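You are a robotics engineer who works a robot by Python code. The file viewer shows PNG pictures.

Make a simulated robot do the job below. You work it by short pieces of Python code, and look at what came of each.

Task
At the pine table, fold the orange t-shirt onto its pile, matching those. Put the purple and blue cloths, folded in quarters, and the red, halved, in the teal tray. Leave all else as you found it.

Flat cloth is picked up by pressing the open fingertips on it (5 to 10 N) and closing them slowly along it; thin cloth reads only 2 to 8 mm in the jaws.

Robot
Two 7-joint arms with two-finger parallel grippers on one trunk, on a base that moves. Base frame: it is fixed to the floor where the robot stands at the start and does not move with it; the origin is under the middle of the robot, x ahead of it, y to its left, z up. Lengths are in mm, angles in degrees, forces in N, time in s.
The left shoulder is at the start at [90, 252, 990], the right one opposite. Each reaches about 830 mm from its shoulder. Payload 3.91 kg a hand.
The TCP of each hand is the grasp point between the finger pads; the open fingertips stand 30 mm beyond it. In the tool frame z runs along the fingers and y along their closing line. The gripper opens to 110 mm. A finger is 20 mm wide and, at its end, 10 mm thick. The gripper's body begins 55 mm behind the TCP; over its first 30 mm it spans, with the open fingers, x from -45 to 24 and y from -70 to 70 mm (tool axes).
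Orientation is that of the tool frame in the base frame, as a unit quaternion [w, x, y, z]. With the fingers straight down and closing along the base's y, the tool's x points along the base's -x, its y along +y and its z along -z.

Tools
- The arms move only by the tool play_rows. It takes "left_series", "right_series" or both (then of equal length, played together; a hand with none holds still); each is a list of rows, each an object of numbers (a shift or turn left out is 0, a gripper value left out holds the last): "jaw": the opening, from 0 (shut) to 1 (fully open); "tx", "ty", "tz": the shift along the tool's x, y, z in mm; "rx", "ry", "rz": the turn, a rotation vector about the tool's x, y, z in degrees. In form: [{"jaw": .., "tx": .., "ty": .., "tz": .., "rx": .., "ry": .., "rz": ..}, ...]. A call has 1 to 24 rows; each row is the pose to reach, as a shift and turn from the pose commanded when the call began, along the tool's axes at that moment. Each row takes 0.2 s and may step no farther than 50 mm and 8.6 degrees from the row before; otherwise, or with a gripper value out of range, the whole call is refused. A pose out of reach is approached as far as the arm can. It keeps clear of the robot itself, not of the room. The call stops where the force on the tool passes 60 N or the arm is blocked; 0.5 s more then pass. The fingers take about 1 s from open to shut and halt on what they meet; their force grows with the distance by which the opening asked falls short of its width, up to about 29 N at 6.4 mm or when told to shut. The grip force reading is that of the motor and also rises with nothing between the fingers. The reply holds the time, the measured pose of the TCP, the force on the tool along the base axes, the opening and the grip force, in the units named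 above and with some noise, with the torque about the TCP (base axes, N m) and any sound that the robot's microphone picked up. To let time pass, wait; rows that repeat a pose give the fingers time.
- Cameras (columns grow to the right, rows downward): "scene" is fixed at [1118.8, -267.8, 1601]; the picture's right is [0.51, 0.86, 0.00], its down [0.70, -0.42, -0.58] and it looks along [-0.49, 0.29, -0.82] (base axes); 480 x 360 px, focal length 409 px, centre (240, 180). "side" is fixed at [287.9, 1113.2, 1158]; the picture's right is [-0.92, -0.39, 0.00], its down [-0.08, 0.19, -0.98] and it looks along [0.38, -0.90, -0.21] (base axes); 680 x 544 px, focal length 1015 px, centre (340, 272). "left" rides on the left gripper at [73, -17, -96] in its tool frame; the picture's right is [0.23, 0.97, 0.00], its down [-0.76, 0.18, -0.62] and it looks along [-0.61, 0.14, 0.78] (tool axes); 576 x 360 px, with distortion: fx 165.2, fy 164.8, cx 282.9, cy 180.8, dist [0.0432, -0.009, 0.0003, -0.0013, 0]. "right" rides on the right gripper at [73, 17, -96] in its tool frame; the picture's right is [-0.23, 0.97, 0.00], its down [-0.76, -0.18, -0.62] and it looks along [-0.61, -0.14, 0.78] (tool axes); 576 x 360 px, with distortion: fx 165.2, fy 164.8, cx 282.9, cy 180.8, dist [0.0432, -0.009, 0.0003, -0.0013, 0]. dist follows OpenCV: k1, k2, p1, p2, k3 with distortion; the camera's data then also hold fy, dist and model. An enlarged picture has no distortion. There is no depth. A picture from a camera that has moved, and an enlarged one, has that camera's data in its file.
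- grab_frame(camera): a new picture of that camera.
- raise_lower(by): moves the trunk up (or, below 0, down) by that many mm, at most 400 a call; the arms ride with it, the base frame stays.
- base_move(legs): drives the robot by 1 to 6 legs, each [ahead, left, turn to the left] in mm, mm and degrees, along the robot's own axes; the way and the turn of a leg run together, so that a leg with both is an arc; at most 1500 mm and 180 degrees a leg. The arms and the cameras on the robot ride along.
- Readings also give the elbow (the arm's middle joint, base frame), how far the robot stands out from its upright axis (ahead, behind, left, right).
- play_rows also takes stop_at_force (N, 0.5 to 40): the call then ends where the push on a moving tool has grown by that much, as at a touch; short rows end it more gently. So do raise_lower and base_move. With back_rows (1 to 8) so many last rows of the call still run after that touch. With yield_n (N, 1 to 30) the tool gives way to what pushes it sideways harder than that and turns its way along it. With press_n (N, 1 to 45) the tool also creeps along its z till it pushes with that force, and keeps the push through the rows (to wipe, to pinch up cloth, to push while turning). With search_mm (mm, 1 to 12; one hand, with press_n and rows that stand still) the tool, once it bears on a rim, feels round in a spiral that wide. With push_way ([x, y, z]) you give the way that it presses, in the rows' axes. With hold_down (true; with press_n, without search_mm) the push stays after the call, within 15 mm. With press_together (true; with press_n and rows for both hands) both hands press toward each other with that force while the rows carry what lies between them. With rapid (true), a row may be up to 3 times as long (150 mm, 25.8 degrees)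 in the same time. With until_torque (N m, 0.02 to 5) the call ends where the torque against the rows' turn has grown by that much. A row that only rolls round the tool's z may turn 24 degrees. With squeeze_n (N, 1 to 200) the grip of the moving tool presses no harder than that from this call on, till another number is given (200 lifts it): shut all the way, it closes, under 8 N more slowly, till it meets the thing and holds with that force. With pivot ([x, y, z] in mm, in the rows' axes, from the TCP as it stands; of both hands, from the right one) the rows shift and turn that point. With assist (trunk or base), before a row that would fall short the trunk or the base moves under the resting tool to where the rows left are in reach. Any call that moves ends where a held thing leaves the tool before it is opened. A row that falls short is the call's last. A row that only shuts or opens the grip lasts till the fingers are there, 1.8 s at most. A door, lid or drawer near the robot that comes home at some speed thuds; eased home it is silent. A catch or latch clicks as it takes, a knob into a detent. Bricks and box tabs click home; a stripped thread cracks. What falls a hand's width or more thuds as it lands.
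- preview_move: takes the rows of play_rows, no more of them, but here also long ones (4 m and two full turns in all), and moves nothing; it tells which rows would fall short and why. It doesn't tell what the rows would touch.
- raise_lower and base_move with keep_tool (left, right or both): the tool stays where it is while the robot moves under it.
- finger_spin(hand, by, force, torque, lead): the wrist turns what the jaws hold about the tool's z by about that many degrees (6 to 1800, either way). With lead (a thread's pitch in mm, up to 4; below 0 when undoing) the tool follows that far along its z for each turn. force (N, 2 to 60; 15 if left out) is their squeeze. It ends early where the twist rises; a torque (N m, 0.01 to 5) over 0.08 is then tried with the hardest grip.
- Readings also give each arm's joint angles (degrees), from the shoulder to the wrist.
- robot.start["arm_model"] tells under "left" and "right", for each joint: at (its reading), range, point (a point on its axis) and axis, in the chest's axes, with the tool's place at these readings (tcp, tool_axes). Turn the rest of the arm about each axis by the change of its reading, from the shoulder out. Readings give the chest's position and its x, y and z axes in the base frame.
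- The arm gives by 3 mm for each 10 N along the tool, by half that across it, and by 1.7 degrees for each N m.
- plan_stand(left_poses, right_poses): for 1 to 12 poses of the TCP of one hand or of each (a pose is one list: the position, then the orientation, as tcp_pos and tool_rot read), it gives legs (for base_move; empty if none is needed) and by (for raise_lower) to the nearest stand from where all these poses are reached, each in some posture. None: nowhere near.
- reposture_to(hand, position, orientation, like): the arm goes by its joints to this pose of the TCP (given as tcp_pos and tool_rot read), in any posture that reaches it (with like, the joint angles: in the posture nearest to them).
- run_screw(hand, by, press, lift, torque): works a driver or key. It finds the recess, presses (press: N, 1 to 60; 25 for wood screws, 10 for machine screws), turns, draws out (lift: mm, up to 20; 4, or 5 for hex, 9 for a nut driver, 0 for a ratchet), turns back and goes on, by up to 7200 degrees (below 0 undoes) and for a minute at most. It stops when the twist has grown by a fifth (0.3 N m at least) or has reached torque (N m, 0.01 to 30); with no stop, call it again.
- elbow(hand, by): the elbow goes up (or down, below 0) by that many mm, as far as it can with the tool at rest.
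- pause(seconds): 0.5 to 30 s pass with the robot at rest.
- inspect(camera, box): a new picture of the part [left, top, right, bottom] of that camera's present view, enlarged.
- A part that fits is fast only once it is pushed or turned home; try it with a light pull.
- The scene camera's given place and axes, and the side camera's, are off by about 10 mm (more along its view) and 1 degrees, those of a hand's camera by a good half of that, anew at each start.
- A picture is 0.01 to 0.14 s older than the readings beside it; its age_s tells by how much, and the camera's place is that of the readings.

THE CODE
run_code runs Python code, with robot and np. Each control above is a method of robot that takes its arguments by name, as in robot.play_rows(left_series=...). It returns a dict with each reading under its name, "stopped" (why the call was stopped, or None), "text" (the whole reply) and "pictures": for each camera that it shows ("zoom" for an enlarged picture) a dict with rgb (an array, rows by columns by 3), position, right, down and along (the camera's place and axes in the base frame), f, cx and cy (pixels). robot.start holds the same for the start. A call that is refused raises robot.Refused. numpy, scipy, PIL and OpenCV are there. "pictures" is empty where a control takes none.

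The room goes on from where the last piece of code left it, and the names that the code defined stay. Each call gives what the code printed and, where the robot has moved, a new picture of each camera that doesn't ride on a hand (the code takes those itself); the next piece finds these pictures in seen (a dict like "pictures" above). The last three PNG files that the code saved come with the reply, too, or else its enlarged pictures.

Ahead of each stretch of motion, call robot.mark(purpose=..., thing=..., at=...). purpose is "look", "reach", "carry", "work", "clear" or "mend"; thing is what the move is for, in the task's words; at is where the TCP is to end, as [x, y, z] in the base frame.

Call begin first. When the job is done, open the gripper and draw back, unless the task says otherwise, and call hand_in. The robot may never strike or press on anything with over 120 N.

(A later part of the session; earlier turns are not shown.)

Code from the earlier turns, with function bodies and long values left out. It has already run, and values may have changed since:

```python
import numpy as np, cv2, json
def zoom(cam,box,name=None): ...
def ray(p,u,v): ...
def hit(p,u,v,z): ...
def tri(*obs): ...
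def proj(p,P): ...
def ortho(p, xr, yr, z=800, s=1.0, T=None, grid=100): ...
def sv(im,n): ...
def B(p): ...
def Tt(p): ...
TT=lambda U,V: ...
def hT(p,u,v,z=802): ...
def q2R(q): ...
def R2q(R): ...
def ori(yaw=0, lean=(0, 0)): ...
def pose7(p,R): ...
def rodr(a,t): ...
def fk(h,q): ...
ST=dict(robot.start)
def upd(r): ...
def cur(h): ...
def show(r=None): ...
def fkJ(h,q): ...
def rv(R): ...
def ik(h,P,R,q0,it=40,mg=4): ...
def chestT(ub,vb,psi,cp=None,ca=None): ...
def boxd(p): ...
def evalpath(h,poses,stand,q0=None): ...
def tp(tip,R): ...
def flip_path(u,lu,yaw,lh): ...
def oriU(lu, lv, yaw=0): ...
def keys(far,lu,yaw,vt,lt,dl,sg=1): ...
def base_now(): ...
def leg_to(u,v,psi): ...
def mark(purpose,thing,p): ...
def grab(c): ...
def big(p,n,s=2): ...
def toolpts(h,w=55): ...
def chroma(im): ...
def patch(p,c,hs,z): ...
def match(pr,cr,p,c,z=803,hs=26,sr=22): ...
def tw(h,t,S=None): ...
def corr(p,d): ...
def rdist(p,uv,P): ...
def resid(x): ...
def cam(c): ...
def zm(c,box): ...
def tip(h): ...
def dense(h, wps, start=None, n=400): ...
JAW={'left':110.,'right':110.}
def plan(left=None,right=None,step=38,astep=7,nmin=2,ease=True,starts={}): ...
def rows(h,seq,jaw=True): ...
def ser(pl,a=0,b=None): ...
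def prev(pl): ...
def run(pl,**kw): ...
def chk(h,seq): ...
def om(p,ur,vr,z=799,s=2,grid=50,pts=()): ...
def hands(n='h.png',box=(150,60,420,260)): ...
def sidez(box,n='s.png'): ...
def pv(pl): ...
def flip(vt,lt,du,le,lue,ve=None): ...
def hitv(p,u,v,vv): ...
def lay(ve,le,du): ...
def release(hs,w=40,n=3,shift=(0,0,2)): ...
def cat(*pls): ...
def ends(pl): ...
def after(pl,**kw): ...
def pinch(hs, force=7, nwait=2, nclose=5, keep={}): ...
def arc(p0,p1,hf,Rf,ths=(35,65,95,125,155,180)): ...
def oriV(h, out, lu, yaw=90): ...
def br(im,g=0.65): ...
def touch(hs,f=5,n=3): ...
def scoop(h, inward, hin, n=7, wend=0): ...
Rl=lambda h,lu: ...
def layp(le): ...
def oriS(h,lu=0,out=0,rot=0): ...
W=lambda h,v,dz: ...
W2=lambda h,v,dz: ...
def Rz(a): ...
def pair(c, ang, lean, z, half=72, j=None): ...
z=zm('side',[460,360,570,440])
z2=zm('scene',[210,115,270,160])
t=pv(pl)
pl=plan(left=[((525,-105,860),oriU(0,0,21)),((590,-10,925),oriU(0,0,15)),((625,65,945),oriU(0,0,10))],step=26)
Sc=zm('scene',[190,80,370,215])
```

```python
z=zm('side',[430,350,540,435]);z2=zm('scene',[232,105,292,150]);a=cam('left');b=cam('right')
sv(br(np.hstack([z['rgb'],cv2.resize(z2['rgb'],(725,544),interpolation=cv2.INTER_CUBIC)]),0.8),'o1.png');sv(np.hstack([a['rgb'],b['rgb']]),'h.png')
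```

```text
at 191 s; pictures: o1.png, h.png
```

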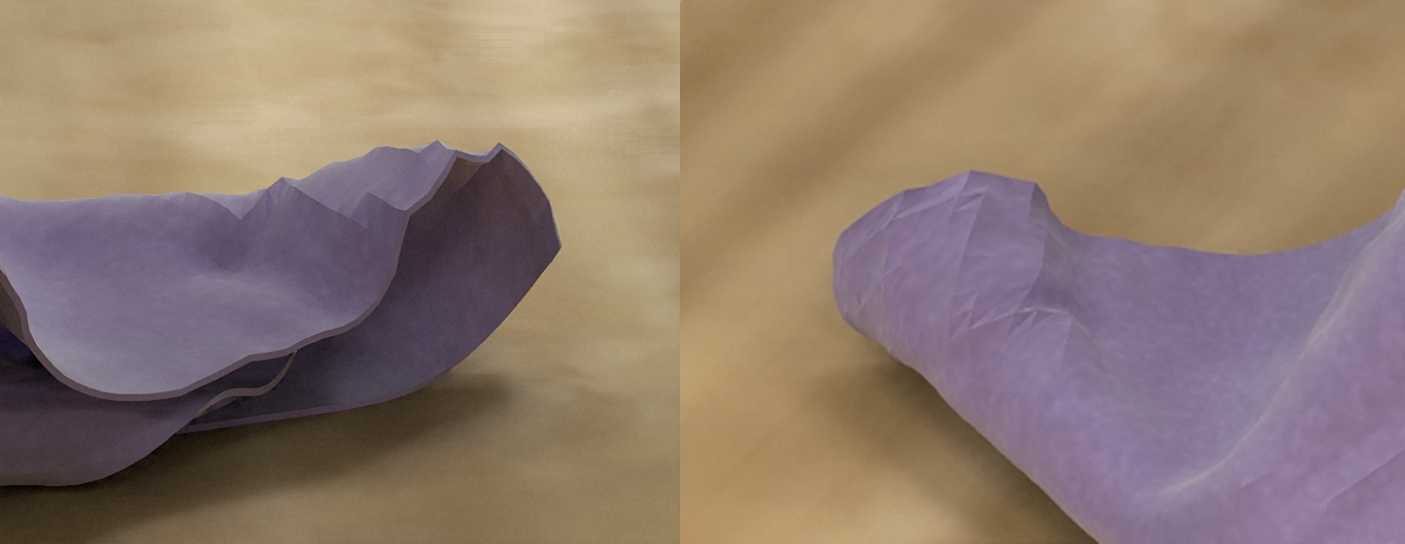

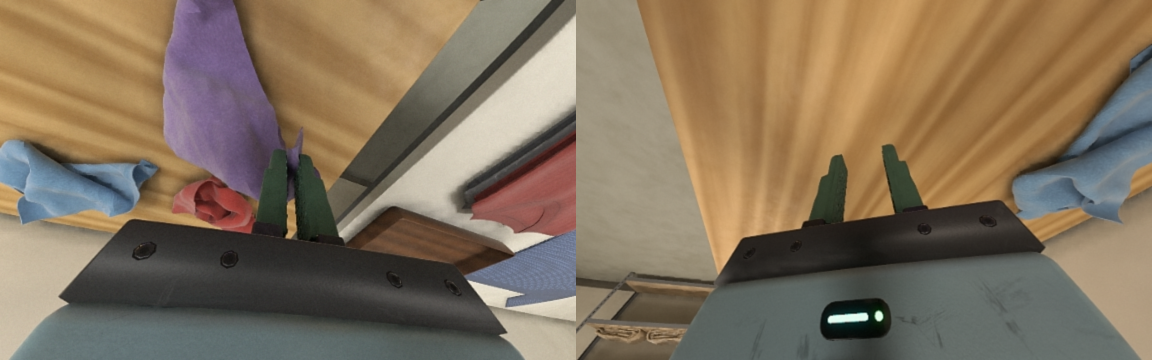

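```python
pl=plan(left=[((620,40,1080),oriU(5,-20,10)),((600,-30,1290),oriU(10,-58,10))],step=32)
t=pv(pl);print(t)
mark('mend','purple cloth',(595,-5,1305))
if 'every row' in t[1]:
    run(pl);show()
    zs=sidez((280,0,600,460));z=zm('scene',[200,0,400,190]);big(z,'z1.png')
```

```text
(12, 'every row is in reach')
left tcp [ 594.    -3.9 1306.4] tip [ 599.3  -29.  1290.8] z [ 0.18 -0.84 -0.52] y [-0.17  0.49 -0.85] F [-0.  -0.3  0.6] w 9.6 g 29.1 q [124.4, 54.9, -65.5, 120.2, -59.6, 57.0, -89.7]
right tcp [ 560.4 -309.4  930.2] tip [ 560.6 -309.5  900.2] z [ 0. -0. -1.] y [0.82 0.58 0.  ] F [-0.3 -0.4 -0.1] w 34.0 g 0.1 q [93.1, 52.7, -85.4, 129.2, -104.1, 89.6, -50.4]
base [203. -92.] hd -1.7 t 194.5 chest [ 228.  -93. 1202.]
at 195 s; pictures: scene, side, s.png, z1.png
```

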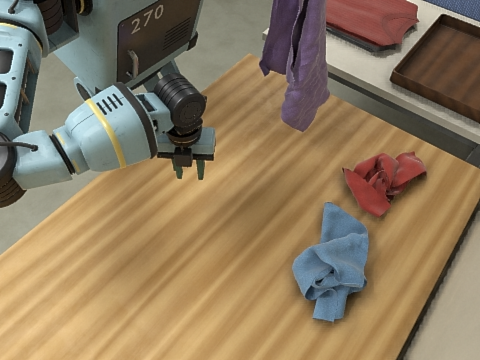

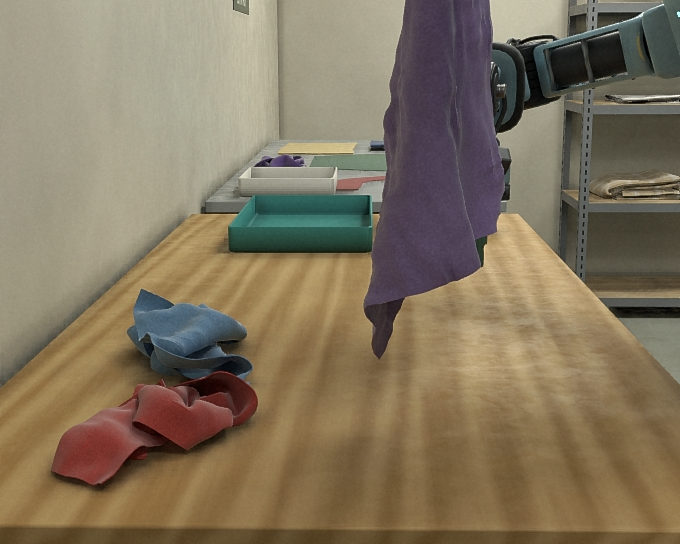

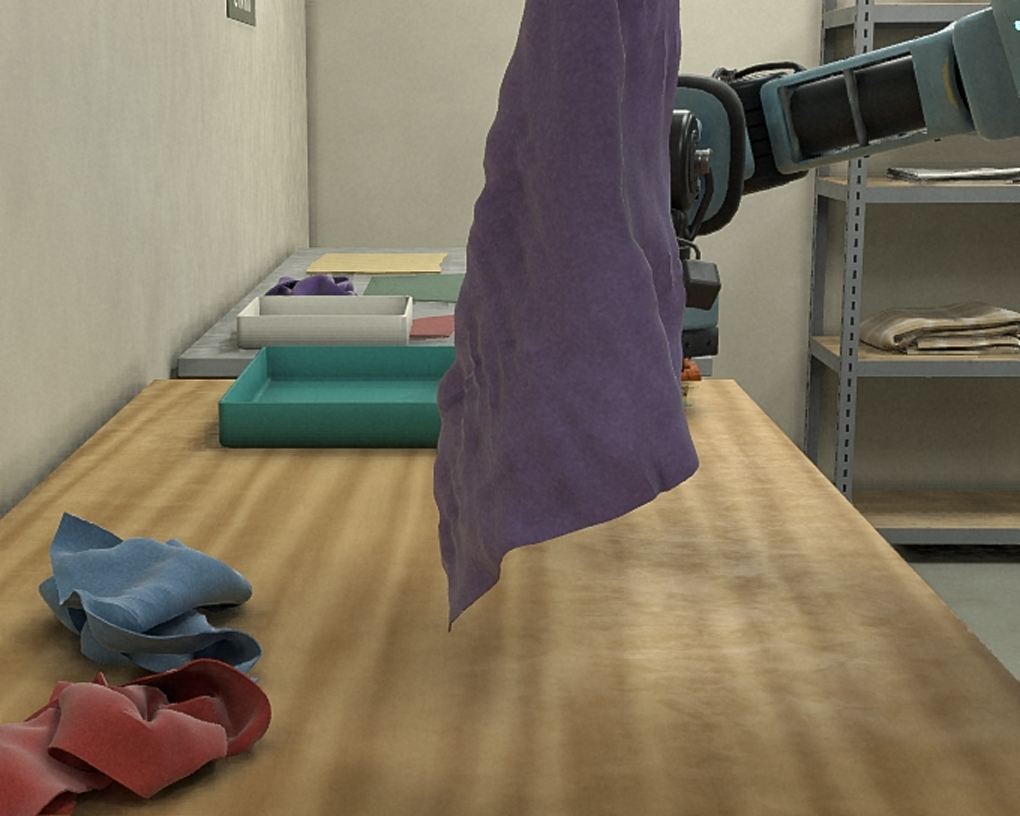

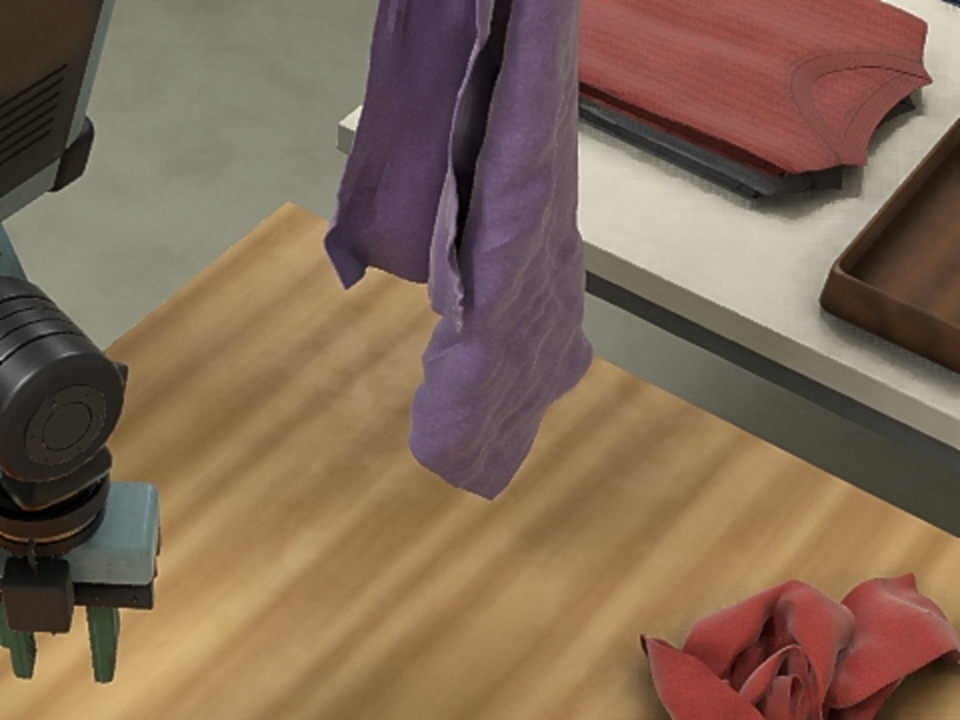

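```python
pl=plan(right=[((585,-260,935),oriS('right',0,30,0),45),((600,-190,955),oriS('right',0,65,0),55)],astep=7.5)
t=pv(pl);print(t)
mark('mend','purple cloth',(600,-215,970))
if 'every row' in t[1]:
    run(pl);upd(robot.pause(seconds=2));show()
    b=cam('right');z=zm('scene',[240,20,360,140]);zs=zm('side',[340,120,540,380]);big(b,'h.png');sv(np.hstack([cv2.resize(z['rgb'],None,fx=1088/720,fy=1088/720,interpolation=cv2.INTER_CUBIC)[:544],zs['rgb']]),'z1.png')
```

```text
(12, 'every row is in reach')
left tcp [ 594.    -3.7 1306.2] tip [ 599.4  -28.8 1290.6] z [ 0.18 -0.84 -0.52] y [-0.17  0.5  -0.85] F [-0.1 -0.4  0.4] w 9.6 g 29.0 q [124.4, 54.9, -65.5, 120.2, -59.6, 57.1, -89.7]
right tcp [ 600.4 -217.1  968.1] tip [ 600.5 -189.9  955.5] z [ 0.    0.91 -0.42] y [ 1. -0. -0.] F [ 1.2 -0.6  1.1] w 55.2 g 0.0 q [67.8, 57.7, -65.0, 116.1, -60.5, 43.0, -63.0]
base [203. -92.] hd -1.7 t 202.5 chest [ 228.  -93. 1202.]
at 202 s; pictures: scene, side, h.png, z1.png
```

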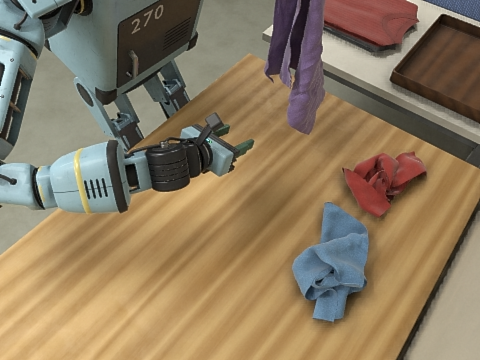

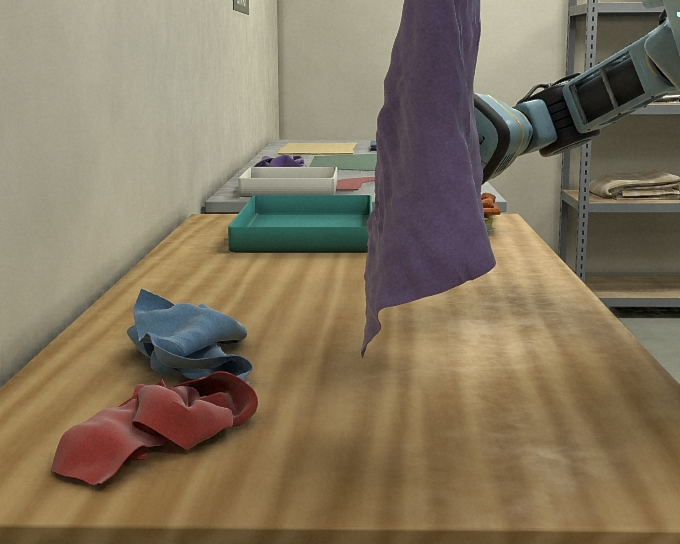

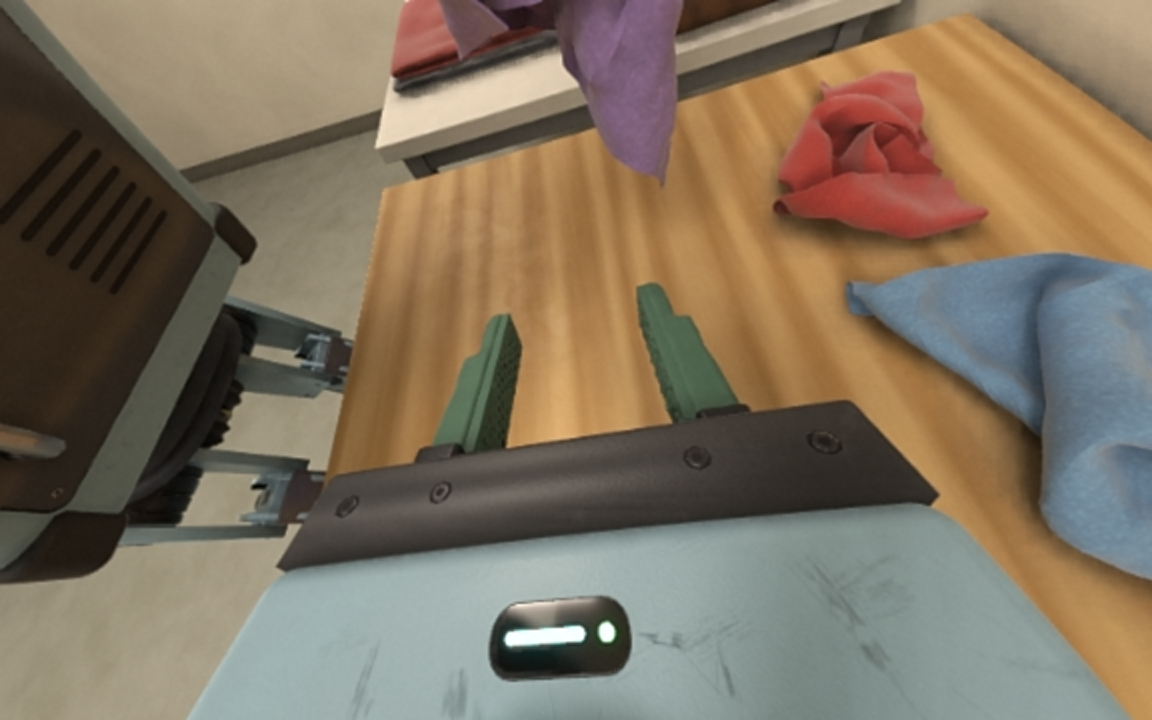

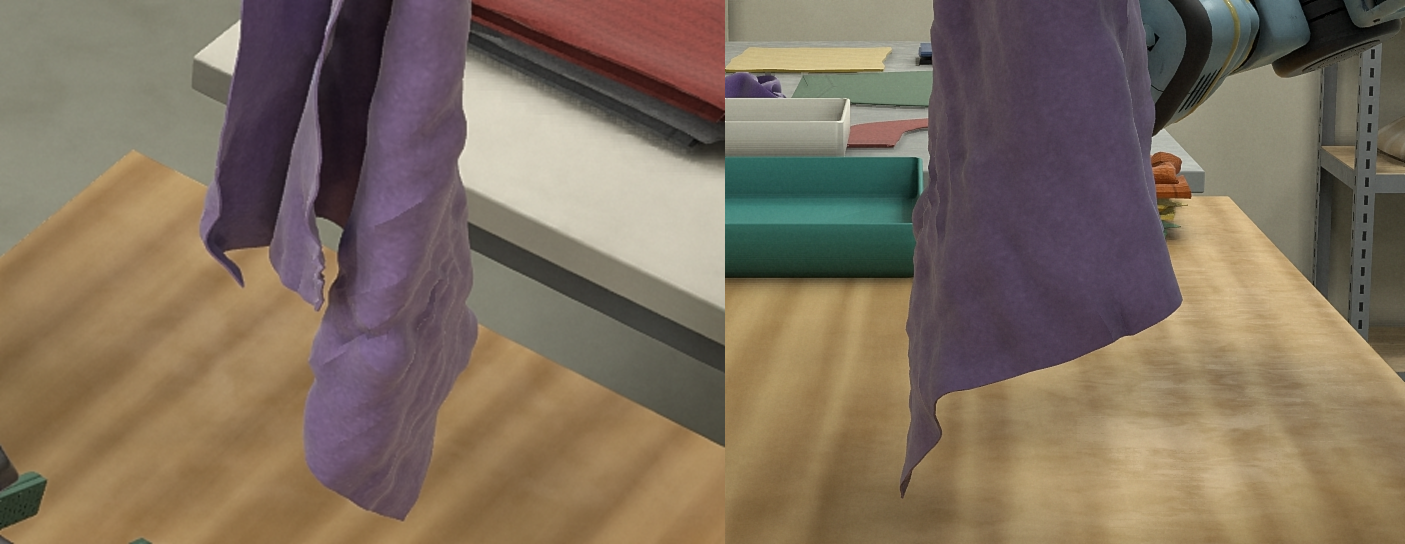

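```python
def triT(*o):
    x,e=tri(*o);return Tt(x).round(),e
k=1088/720
print('N',triT((z,243/k,287/k),(b,232,29)))
print('bottom',triT((z,405/k,519/k),(b,331.5,93),(zs,902-725,497)))
o,d=ray(z,318/k,310/k)
for zz in(940,960,980,1000,1020):
    P=o+d*(zz-o[2])/d[2];print(zz,Tt(P).round(),round(np.linalg.norm(Tt(P)-tip('left'))),np.round(proj(b,P)))
zb=zm('right',[190,0,350,100]);a=cam('left');sv(br(np.hstack([cv2.resize(zb['rgb'],(864,540),interpolation=cv2.INTER_CUBIC),cv2.resize(a['rgb'],(864,540))]),0.8),'h.png')
```

```text
N (array([ 577.,  -57., 1000.]), [9.9, 9.9])
bottom (array([680., -18., 866.]), [4.5, 6.6, 3.8])
940 [593.   7. 940.] 352 [269.  58.]
960 [604. -12. 960.] 331 [274.  47.]
980 [615. -32. 980.] 311 [280.  33.]
1000 [ 626.  -52. 1000.] 293 [288.  15.]
1020 [ 637.  -72. 1020.] 277 [299. -11.]
at 202 s; pictures: h.png
```

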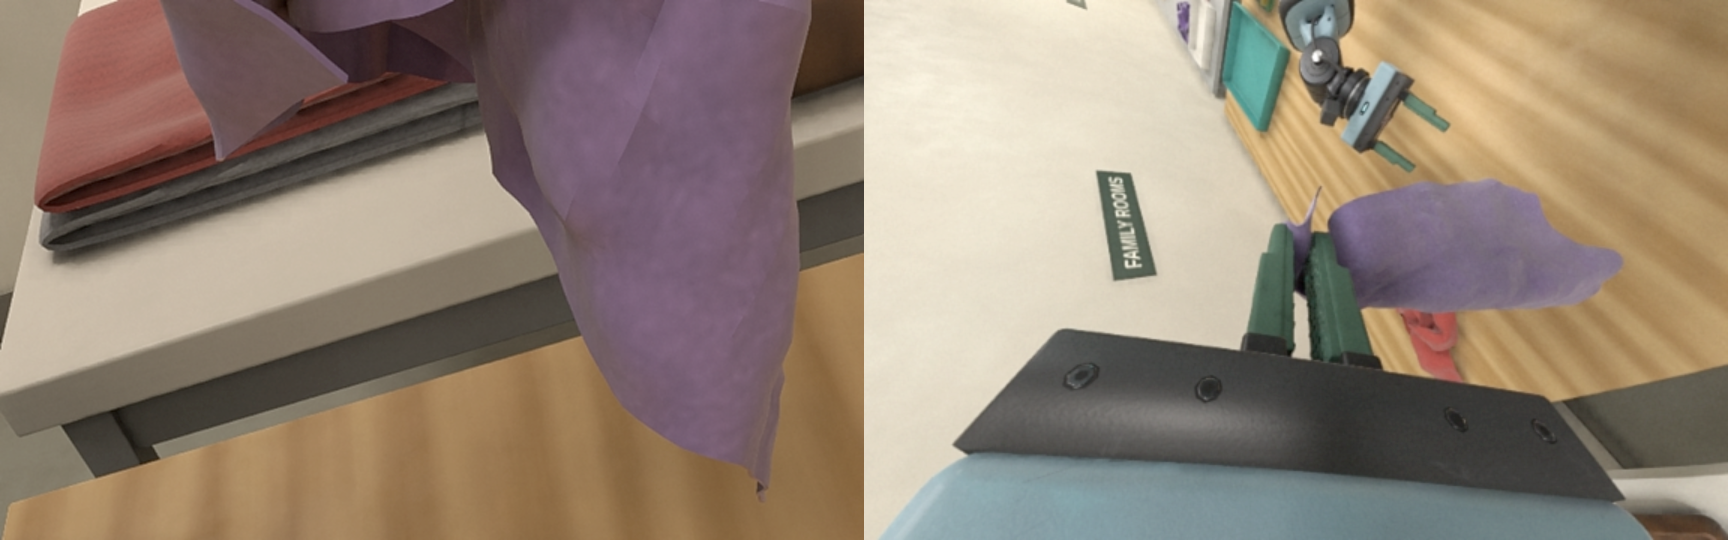

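```python
run(plan(right=[((615,-165,1025),oriS('right',0,75,0),50)],step=25));show()
b=zm('right',[190,0,390,125]);z=zm('scene',[250,30,330,100]);sv(br(np.hstack([cv2.resize(z['rgb'],None,fx=1.5,fy=1.5,interpolation=cv2.INTER_CUBIC),cv2.resize(b['rgb'],(864,540),interpolation=cv2.INTER_CUBIC)]),0.8),'h.png');print(b['rgb'].shape,z['rgb'].shape)
```

```text
left tcp [ 594.    -3.7 1306.3] tip [ 599.4  -28.8 1290.7] z [ 0.18 -0.84 -0.52] y [-0.17  0.5  -0.85] F [-0.4 -0.4  0.6] w 9.6 g 29.7 q [124.6, 54.8, -65.4, 120.2, -59.5, 57.2, -89.6]
right tcp [ 615.4 -193.7 1032.7] tip [ 615.2 -164.8 1024.9] z [-0.    0.97 -0.26] y [ 1.    0.   -0.01] F [ 1.5 -0.6  1. ] w 49.2 g 0.1 q [70.0, 54.3, -60.3, 115.5, -51.2, 42.5, -64.0]
base [203. -92.] hd -1.7 t 203.8 chest [ 229.  -93. 1201.]
(358, 576, 3) (360, 480, 3)
at 204 s; pictures: scene, side, h.png
```

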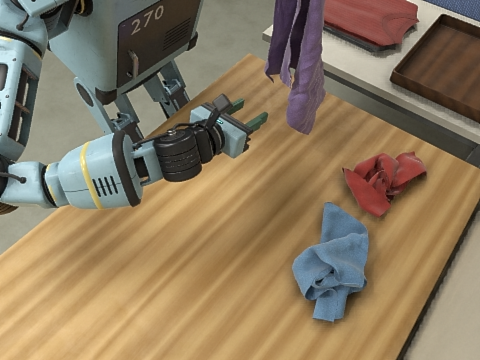

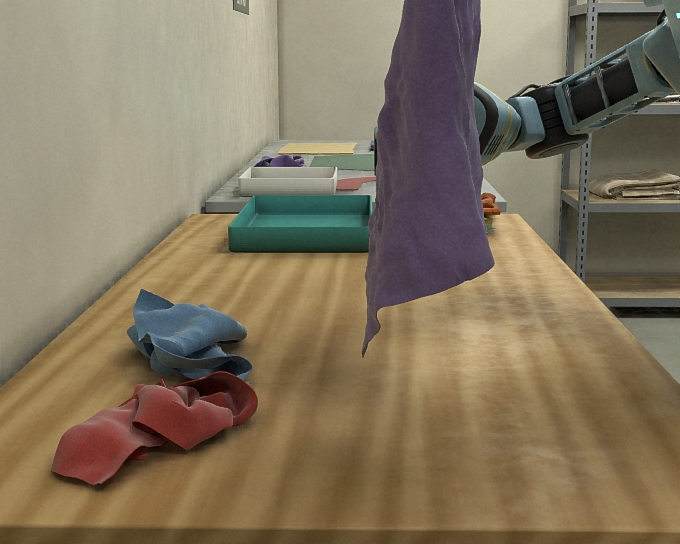

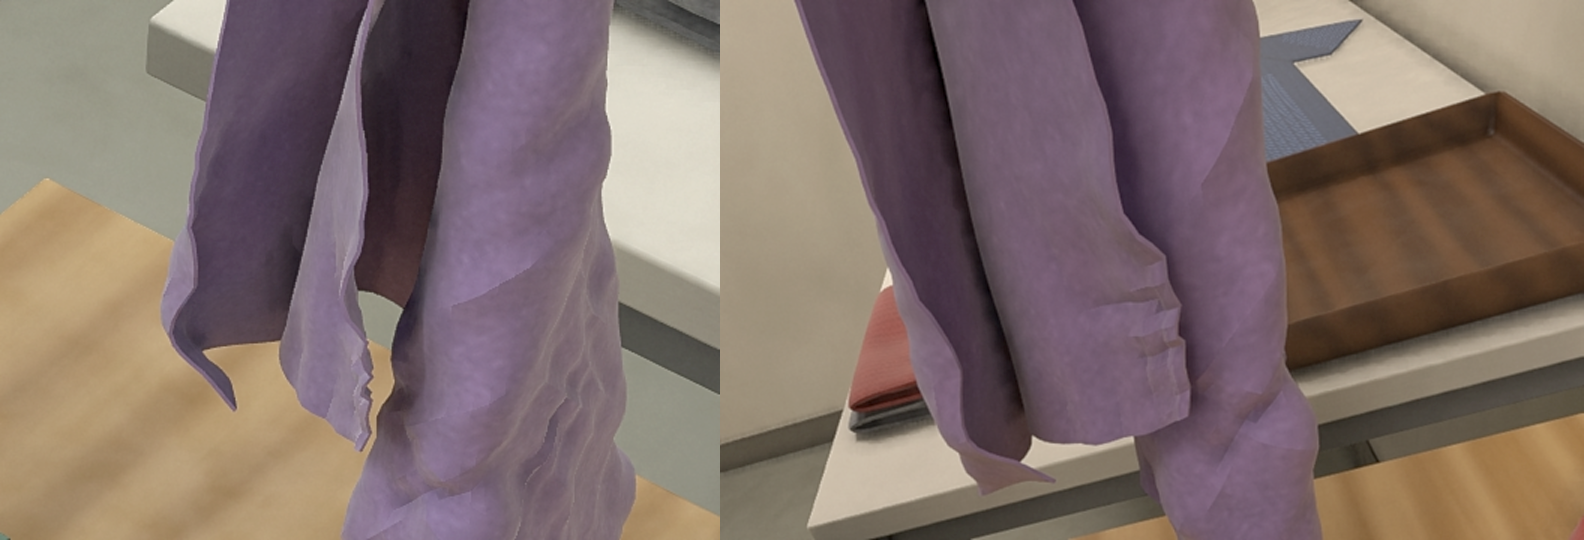

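```python
f=lambda s,r:triT((z,s[0]/1.5,s[1]/1.5),(b,(r[0]-720)/1.5,r[1]/1.5))
print('N tip',f((235,410),(1055,482)),'N edge',f((172,325),(960,395)),f((188,225),(890,245)))
print('M tip',f((361,450),(1189,415)),'M edge',f((365,340),(1168,270)),f((345,280),(1125,212)),'M bottom',f((295,392),(1045,441)))
```

```text
N tip (array([ 597.,  -76., 1018.]), [2.4, 2.4]) N edge (array([ 588.,  -99., 1058.]), [3.3, 3.3]) (array([ 586.,  -95., 1087.]), [4.2, 4.2])
M tip (array([ 638.,  -75., 1026.]), [2.5, 2.5]) M edge (array([ 637.,  -80., 1065.]), [1.0, 1.0]) (array([ 629.,  -80., 1078.]), [0.1, 0.1]) M bottom (array([ 598.,  -52., 1014.]), [7.4, 7.4])
at 204 s; pictures: none, as the robot has not moved
```

```python
Rg=oriS('right',0,78,27)
pl=plan(right=[((648,-112,1043),Rg,40),((623,-60,1040),Rg,40)],step=18,astep=5)
t=pv(pl);print(t)
mark('mend','purple cloth',(636,-86,1046))
if 'every row' in t[1]:
    run(pl);show()
    b=zm('right',[200,70,380,190]);z=zm('scene',[250,40,340,115]);sv(br(np.hstack([cv2.resize(z['rgb'],None,fx=1.5,fy=1.5,interpolation=cv2.INTER_CUBIC),cv2.resize(b['rgb'],(864,540),interpolation=cv2.INTER_CUBIC)]),0.8),'h.png')
```

```text
(10, 'every row is in reach')
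left tcp [ 594.    -3.7 1306.2] tip [ 599.4  -28.8 1290.6] z [ 0.18 -0.84 -0.52] y [-0.17  0.5  -0.85] F [ 0.  -0.2  0.7] w 9.6 g 29.3 q [124.6, 54.8, -65.4, 120.2, -59.5, 57.2, -89.6]
right tcp [ 635.6  -85.3 1045.9] tip [ 622.4  -59.1 1039.6] z [-0.44  0.87 -0.21] y [0.89 0.45 0.  ] F [ 2.4 -1.3  1.5] w 39.8 g 0.0 q [79.2, 26.1, -62.7, 88.8, -46.1, 68.3, -73.6]
base [203. -92.] hd -1.7 t 206.2 chest [ 229.  -93. 1201.]
at 206 s; pictures: scene, side, h.png
```

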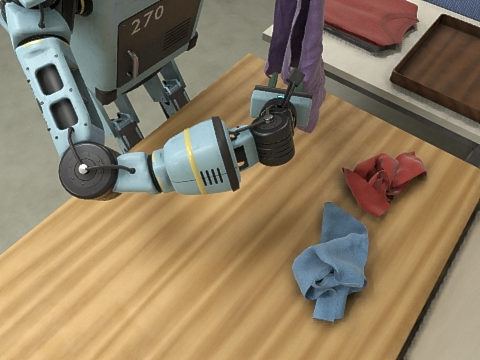

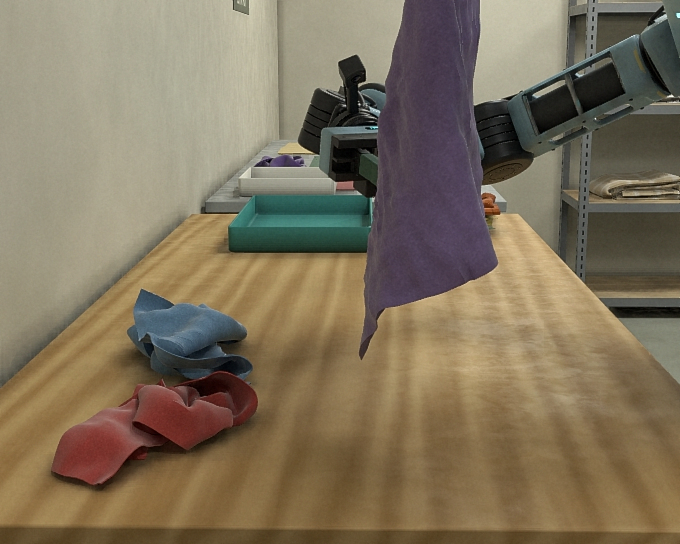

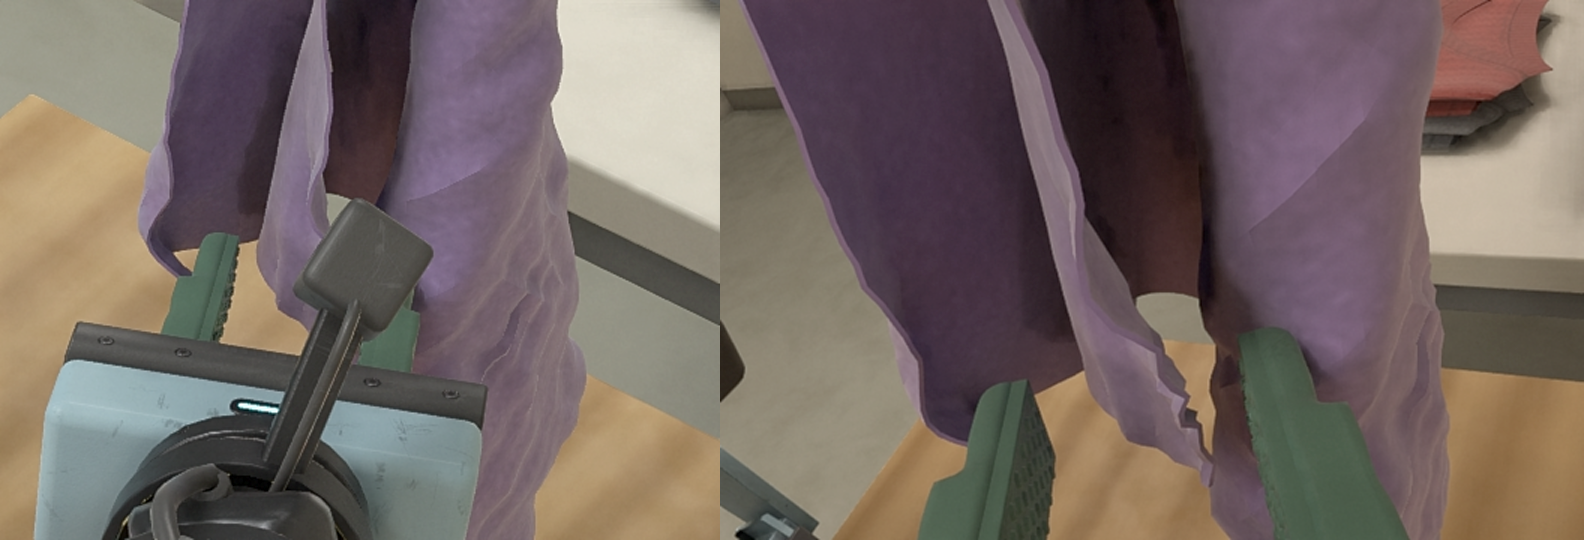

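```python
def close(hs,n=5):
    r=upd(robot.play_rows(**{h+'_series':[{'jaw':0}]*n for h in hs}))
    for h in hs:JAW[h]=0.
    print({h:(ST[h+'_grip_width'],ST[h+'_finger_force']) for h in hs});return r
close(['right'],3)
pl=plan(left=[((630,20,1255),oriU(12,-48,6)),((670,55,1185),oriU(18,-30,0))],right=[((650,-150,1095),oriS('right',8,58,14)),((672,-215,1188),oriS('right',18,30,0))],step=24,astep=5)
t=pv(pl);print(t)
if 'every row' in t[1] and ST['right_grip_width']>0.5:
    mark('mend','purple cloth',pl['right'][-1][0]);run(pl);show()
    zs=sidez((220,0,560,420));z=zm('scene',[180,0,440,195]);big(z,'z1.png')
```

```text
{'right': (2.0, 29.2)}
(14, 'every row is in reach')
left tcp [ 660.3   67.7 1208.1] tip [ 669.5   53.3 1183.4] z [ 0.31 -0.48 -0.82] y [ 0.    0.86 -0.5 ] F [-0.6 -5.5  0.7] w 9.8 g 28.8 q [123.1, 55.4, -73.9, 116.7, -76.3, 75.8, -108.3]
right tcp [ 664.2 -228.5 1213.1] tip [ 672.4 -213.6 1188.4] z [ 0.27  0.5  -0.82] y [ 0.95 -0.    0.31] F [-0.2  4.5  0.4] w 2.0 g 28.6 q [118.2, 46.0, -68.1, 111.2, -77.7, 78.9, -27.1]
base [203. -92.] hd -1.7 t 212.0 chest [ 228.  -93. 1202.]
at 213 s; pictures: scene, side, s.png, z1.png
```

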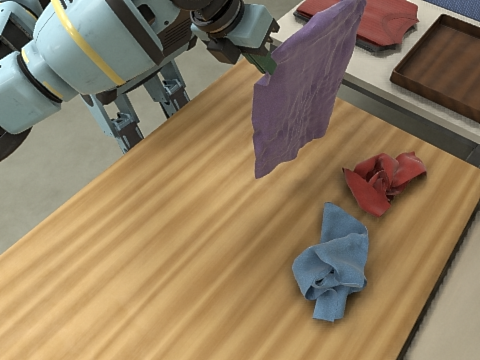

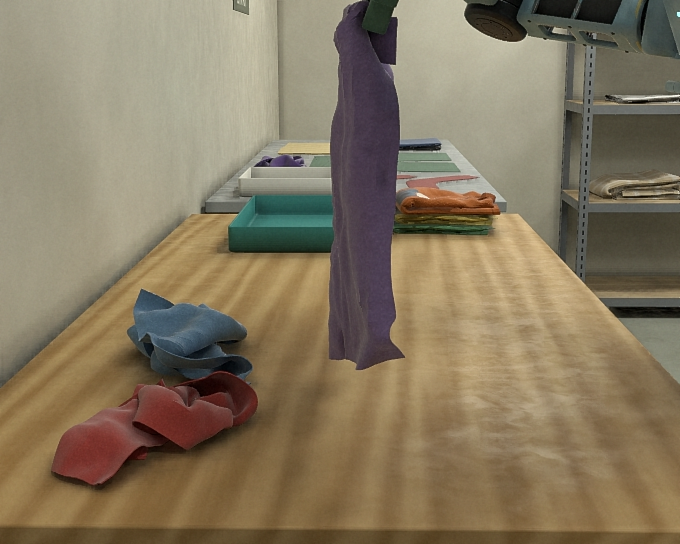

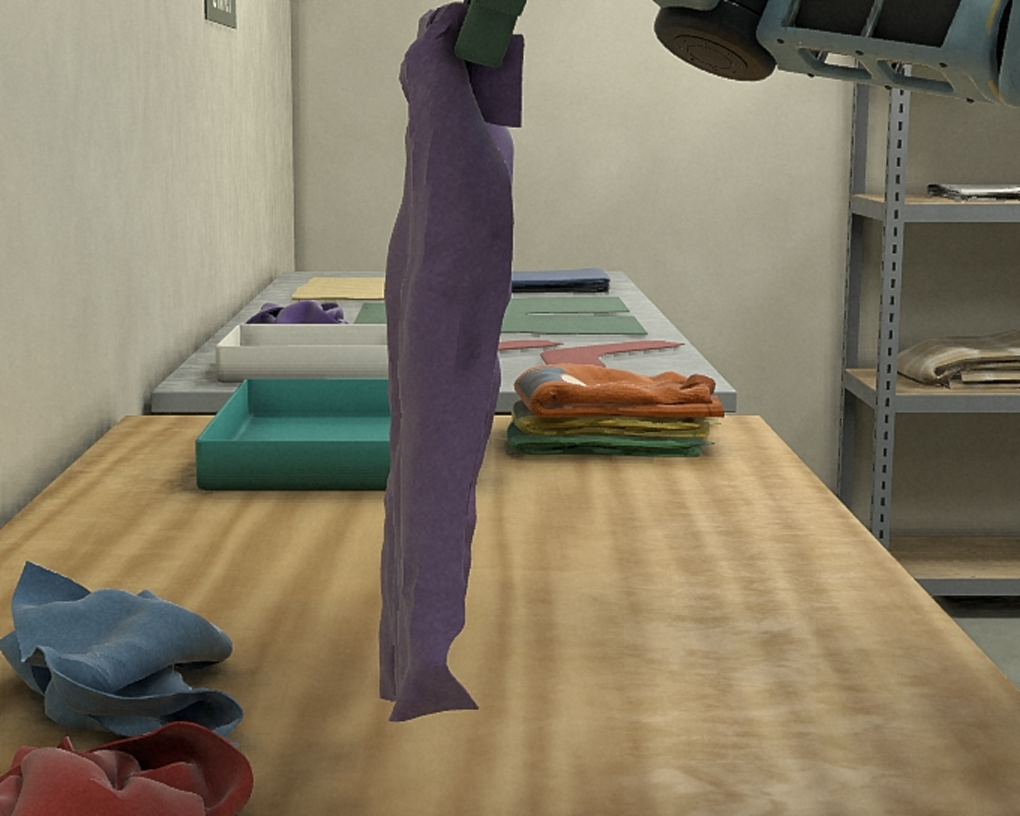

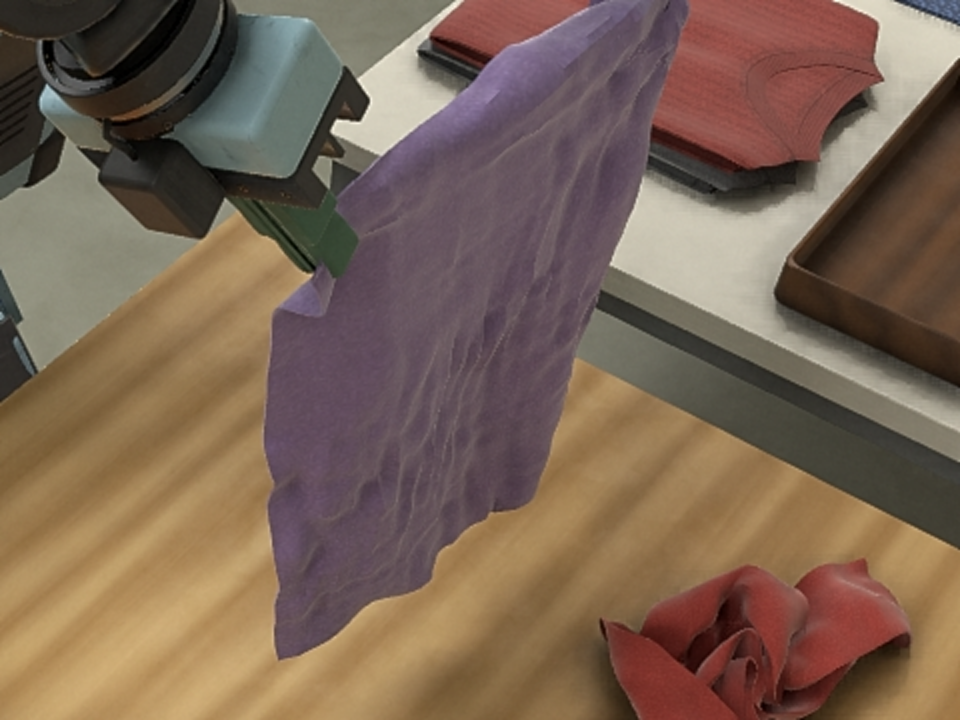

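```python
a=cam('left');b=cam('right');sv(br(cv2.resize(np.hstack([a['rgb'],b['rgb']]),None,fx=1.4,fy=1.4,interpolation=cv2.INTER_CUBIC),0.8),'h.png')
Sc=cam('scene');Dc=cam('side');print(triT((Sc,256,178),(Dc,329,359)),triT((Sc,325,137),(Dc,404,359)))
```

```text
(array([ 683., -183.,  823.]), [37.3, 37.3]) (array([673.,   6., 860.]), [37.8, 37.8])
at 215 s; pictures: h.png
```

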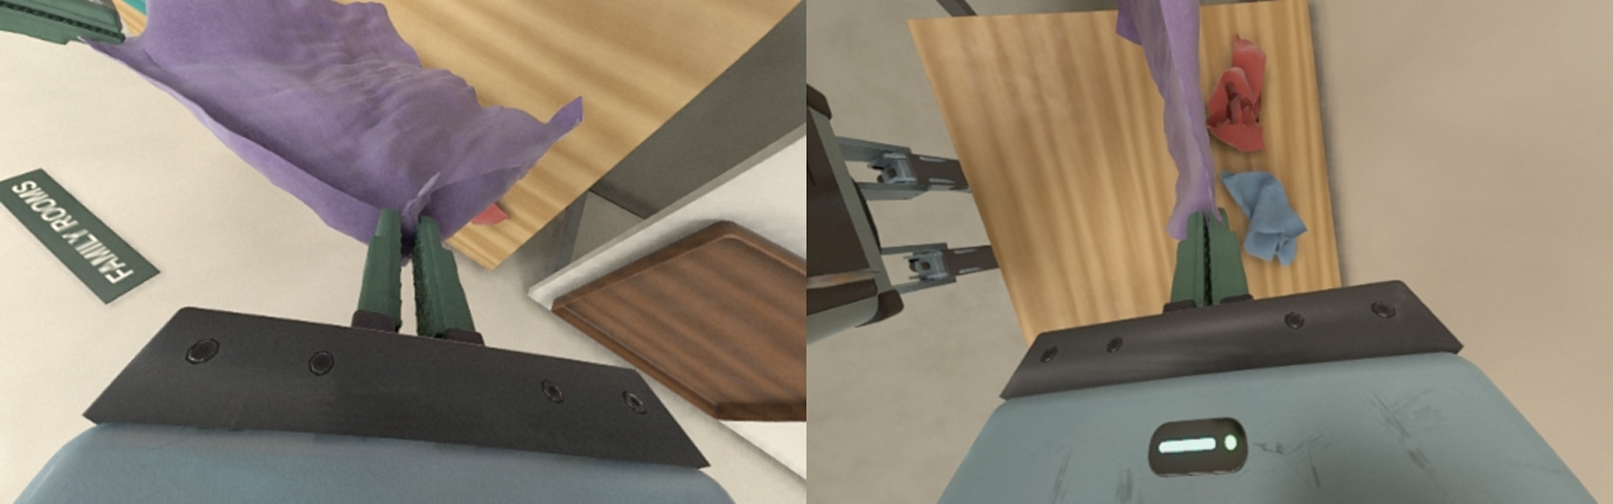

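```python
for ue,le in((425,4),(440,4),(450,0)):
    pl=plan(left=[((745,52,1175),oriU(22,-28)),((775,51,1140),oriU(24,-24)),((690,51,1065),oriU(20,-16)),((560,51,930),oriU(10,-6)),((ue+35,51,842),oriU(le,0)),((ue,51,804),oriU(le,0))],
        right=[((747,-211,1180),oriS('right',22,28)),((777,-210,1145),oriS('right',24,24)),((690,-210,1070),oriS('right',20,16)),((560,-210,935),oriS('right',12,8)),((ue+38,-210,847),oriS('right',le+6,5)),((ue+5,-210,810),oriS('right',le+8,4))],step=26,astep=5)
    t=pv(pl);print(ue,t)
    if 'every row' in t[1]:break
if 'every row' in t[1]:
    mark('mend','purple cloth',pl['right'][-1][0]);run(pl);show()
    Sc=cam('scene');sv(om(Sc,(350,850),(-330,200),z=801,s=1.5),'o1.png');hands(box=(130,0,440,220))
```

```text
425 (25, 'left hand would fall short: row 12, 13 (row 12: joint 4 at its end (1 is at the shoulder); short by 38.0 mm and 2.0 degrees; the last pose is in reach with the trunk moved by 50.0 mm; with assist the robot looks for a place from w')
440 (24, 'every row is in reach')
left tcp [437.   51.5 835.3] tip [439.   51.5 805.4] z [ 0.07  0.   -1.  ] y [-0.  1.  0.] F [ 0.1 -0.7  1.1] w 9.4 g 29.0 q [89.8, 39.1, -114.0, 142.6, -132.9, 83.5, -67.9]
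right tcp [ 438.4 -215.3  839.1] tip [ 444.7 -213.1  809.9] z [ 0.21  0.07 -0.97] y [0.98 0.01 0.21] F [-0.1 -0.2  1.1] w 2.0 g 29.1 q [84.7, 35.3, -111.3, 143.4, -144.3, 87.8, 21.5]
base [203. -92.] hd -1.7 t 220.5 chest [ 229.  -93. 1201.]
at 221 s; pictures: scene, side, o1.png, h.png
```

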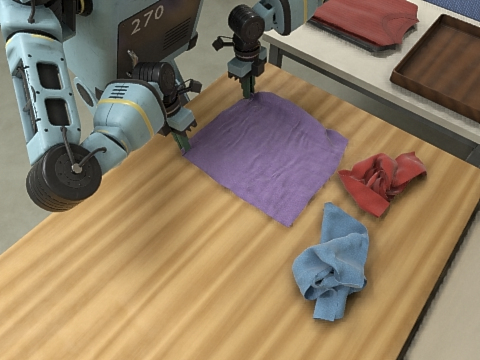

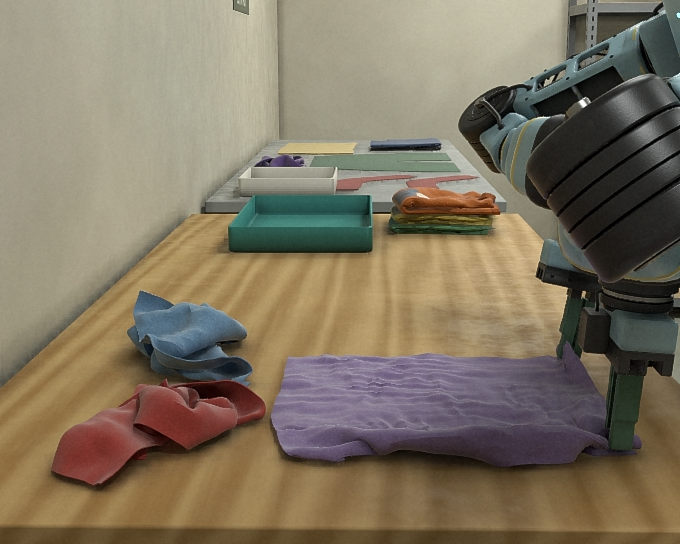

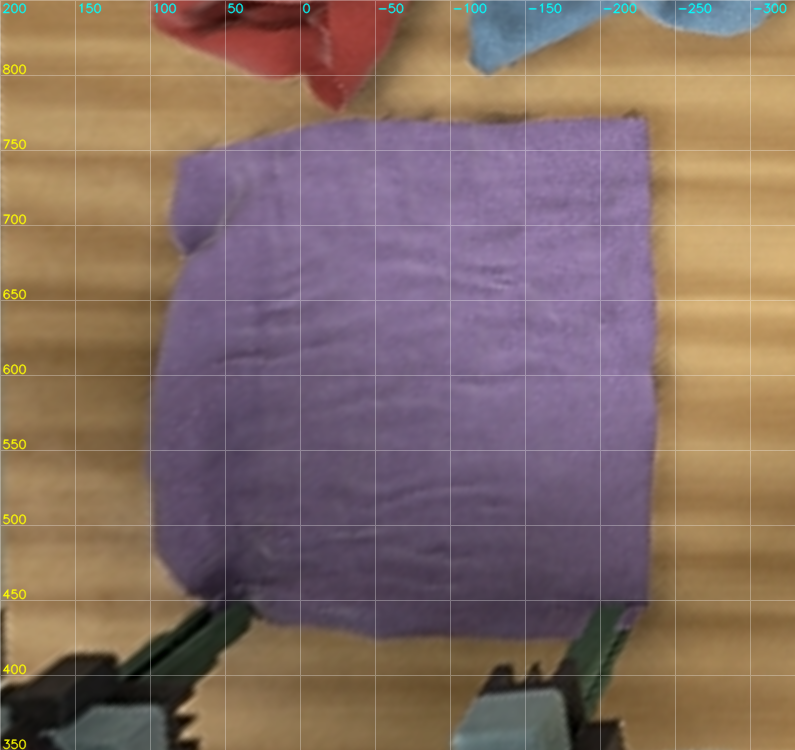

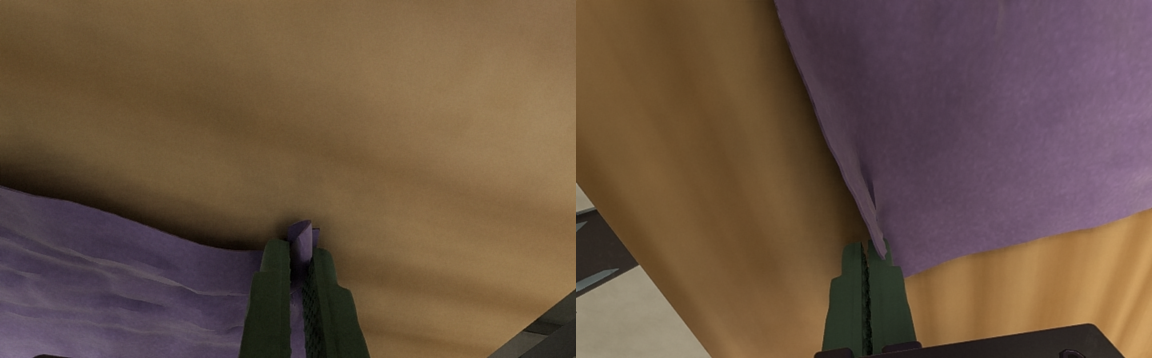

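```python
pl=plan(left=[((440,53,806),oriU(4,0),24),((441,57,815),oriU(3,0),40),((470,50,875),oriU(2,0),44),((620,0,895),oriU(4,0),44),((742,-58,850),oriU(6,0),44)],
        right=[((441,-213,811),oriS('right',10,4),16),((438,-213,820),oriS('right',6,3),30),((448,-205,872),oriS('right',0,0,-10),40),((455,-130,880),oriS('right',0,0,-50),44),((452,-62,850),oriS('right',0,0,-90),44)],step=34,astep=7.5)
t=pv(pl);print(t)
if 'every row' in t[1]:
    mark('reach','purple cloth',pl['right'][-1][0]);run(pl);show()
    Sc=cam('scene');a=cam('left');b=cam('right');sv(np.hstack([om(x,(370,820),(-290,180),z=zz,s=1.15) for x,zz in((Sc,800),(a,799),(b,804))]),'o1.png');sidez((260,330,680,490))
```

```text
(16, 'left hand would fall short: row 3, 4 (row 3: joint 4 at its end (1 is at the shoulder); short by 18.0 mm and 0.0 degrees; another posture of the arm reaches the last pose; with assist the robot looks for a place from which the row')
at 221 s; pictures: scene, side
```

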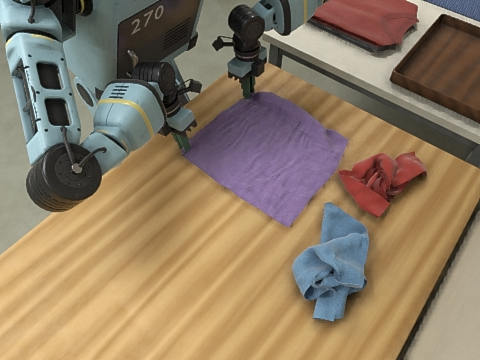

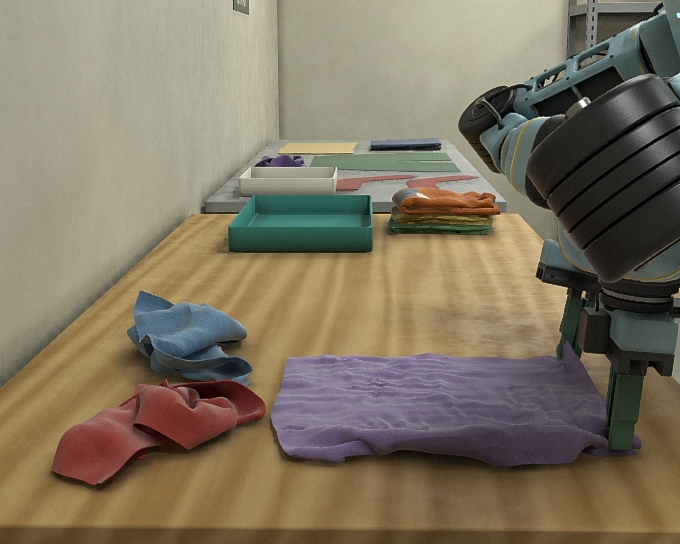

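```python
pl=plan(left=[((440,53,806),oriU(1,0),24),((441,57,815),oriU(-4,0),40),((475,50,875),oriU(-8,0),44),((620,0,895),oriU(0,0),44),((742,-58,850),oriU(6,0),44)],
        right=[((441,-213,811),oriS('right',9,4),16),((438,-213,820),oriS('right',4,3),30),((448,-205,872),oriS('right',-3,0,-10),40),((455,-130,880),oriS('right',0,0,-50),44),((452,-62,850),oriS('right',0,0,-90),44)],step=34,astep=7.5)
t=pv(pl);print(t)
if 'every row' in t[1]:
    mark('reach','purple cloth',pl['right'][-1][0]);run(pl);show()
    Sc=cam('scene');a=cam('left');b=cam('right');sv(np.hstack([om(x,(370,820),(-290,180),z=zz,s=1.15) for x,zz in((Sc,800),(a,799),(b,804))]),'o1.png');sidez((260,330,680,490))
```

```text
(16, 'every row is in reach')
left tcp [738.9 -58.  880.9] tip [742.1 -58.  851.1] z [ 0.11  0.   -0.99] y [0. 1. 0.] F [-0.2 -0.5  0.2] w 44.4 g 0.0 q [101.8, 15.2, -99.2, 80.5, -102.2, 75.2, -110.6]
right tcp [453.1 -61.2 879.7] tip [453.  -61.3 849.7] z [-0. -0. -1.] y [-0.01 -1.    0.  ] F [-0.3 -0.4  0.2] w 43.8 g 0.0 q [83.5, 5.8, -93.3, 119.3, -116.1, 97.8, 111.3]
base [203. -92.] hd -1.7 t 224.3 chest [ 229.  -93. 1201.]
at 224 s; pictures: scene, side, o1.png, s.png
```

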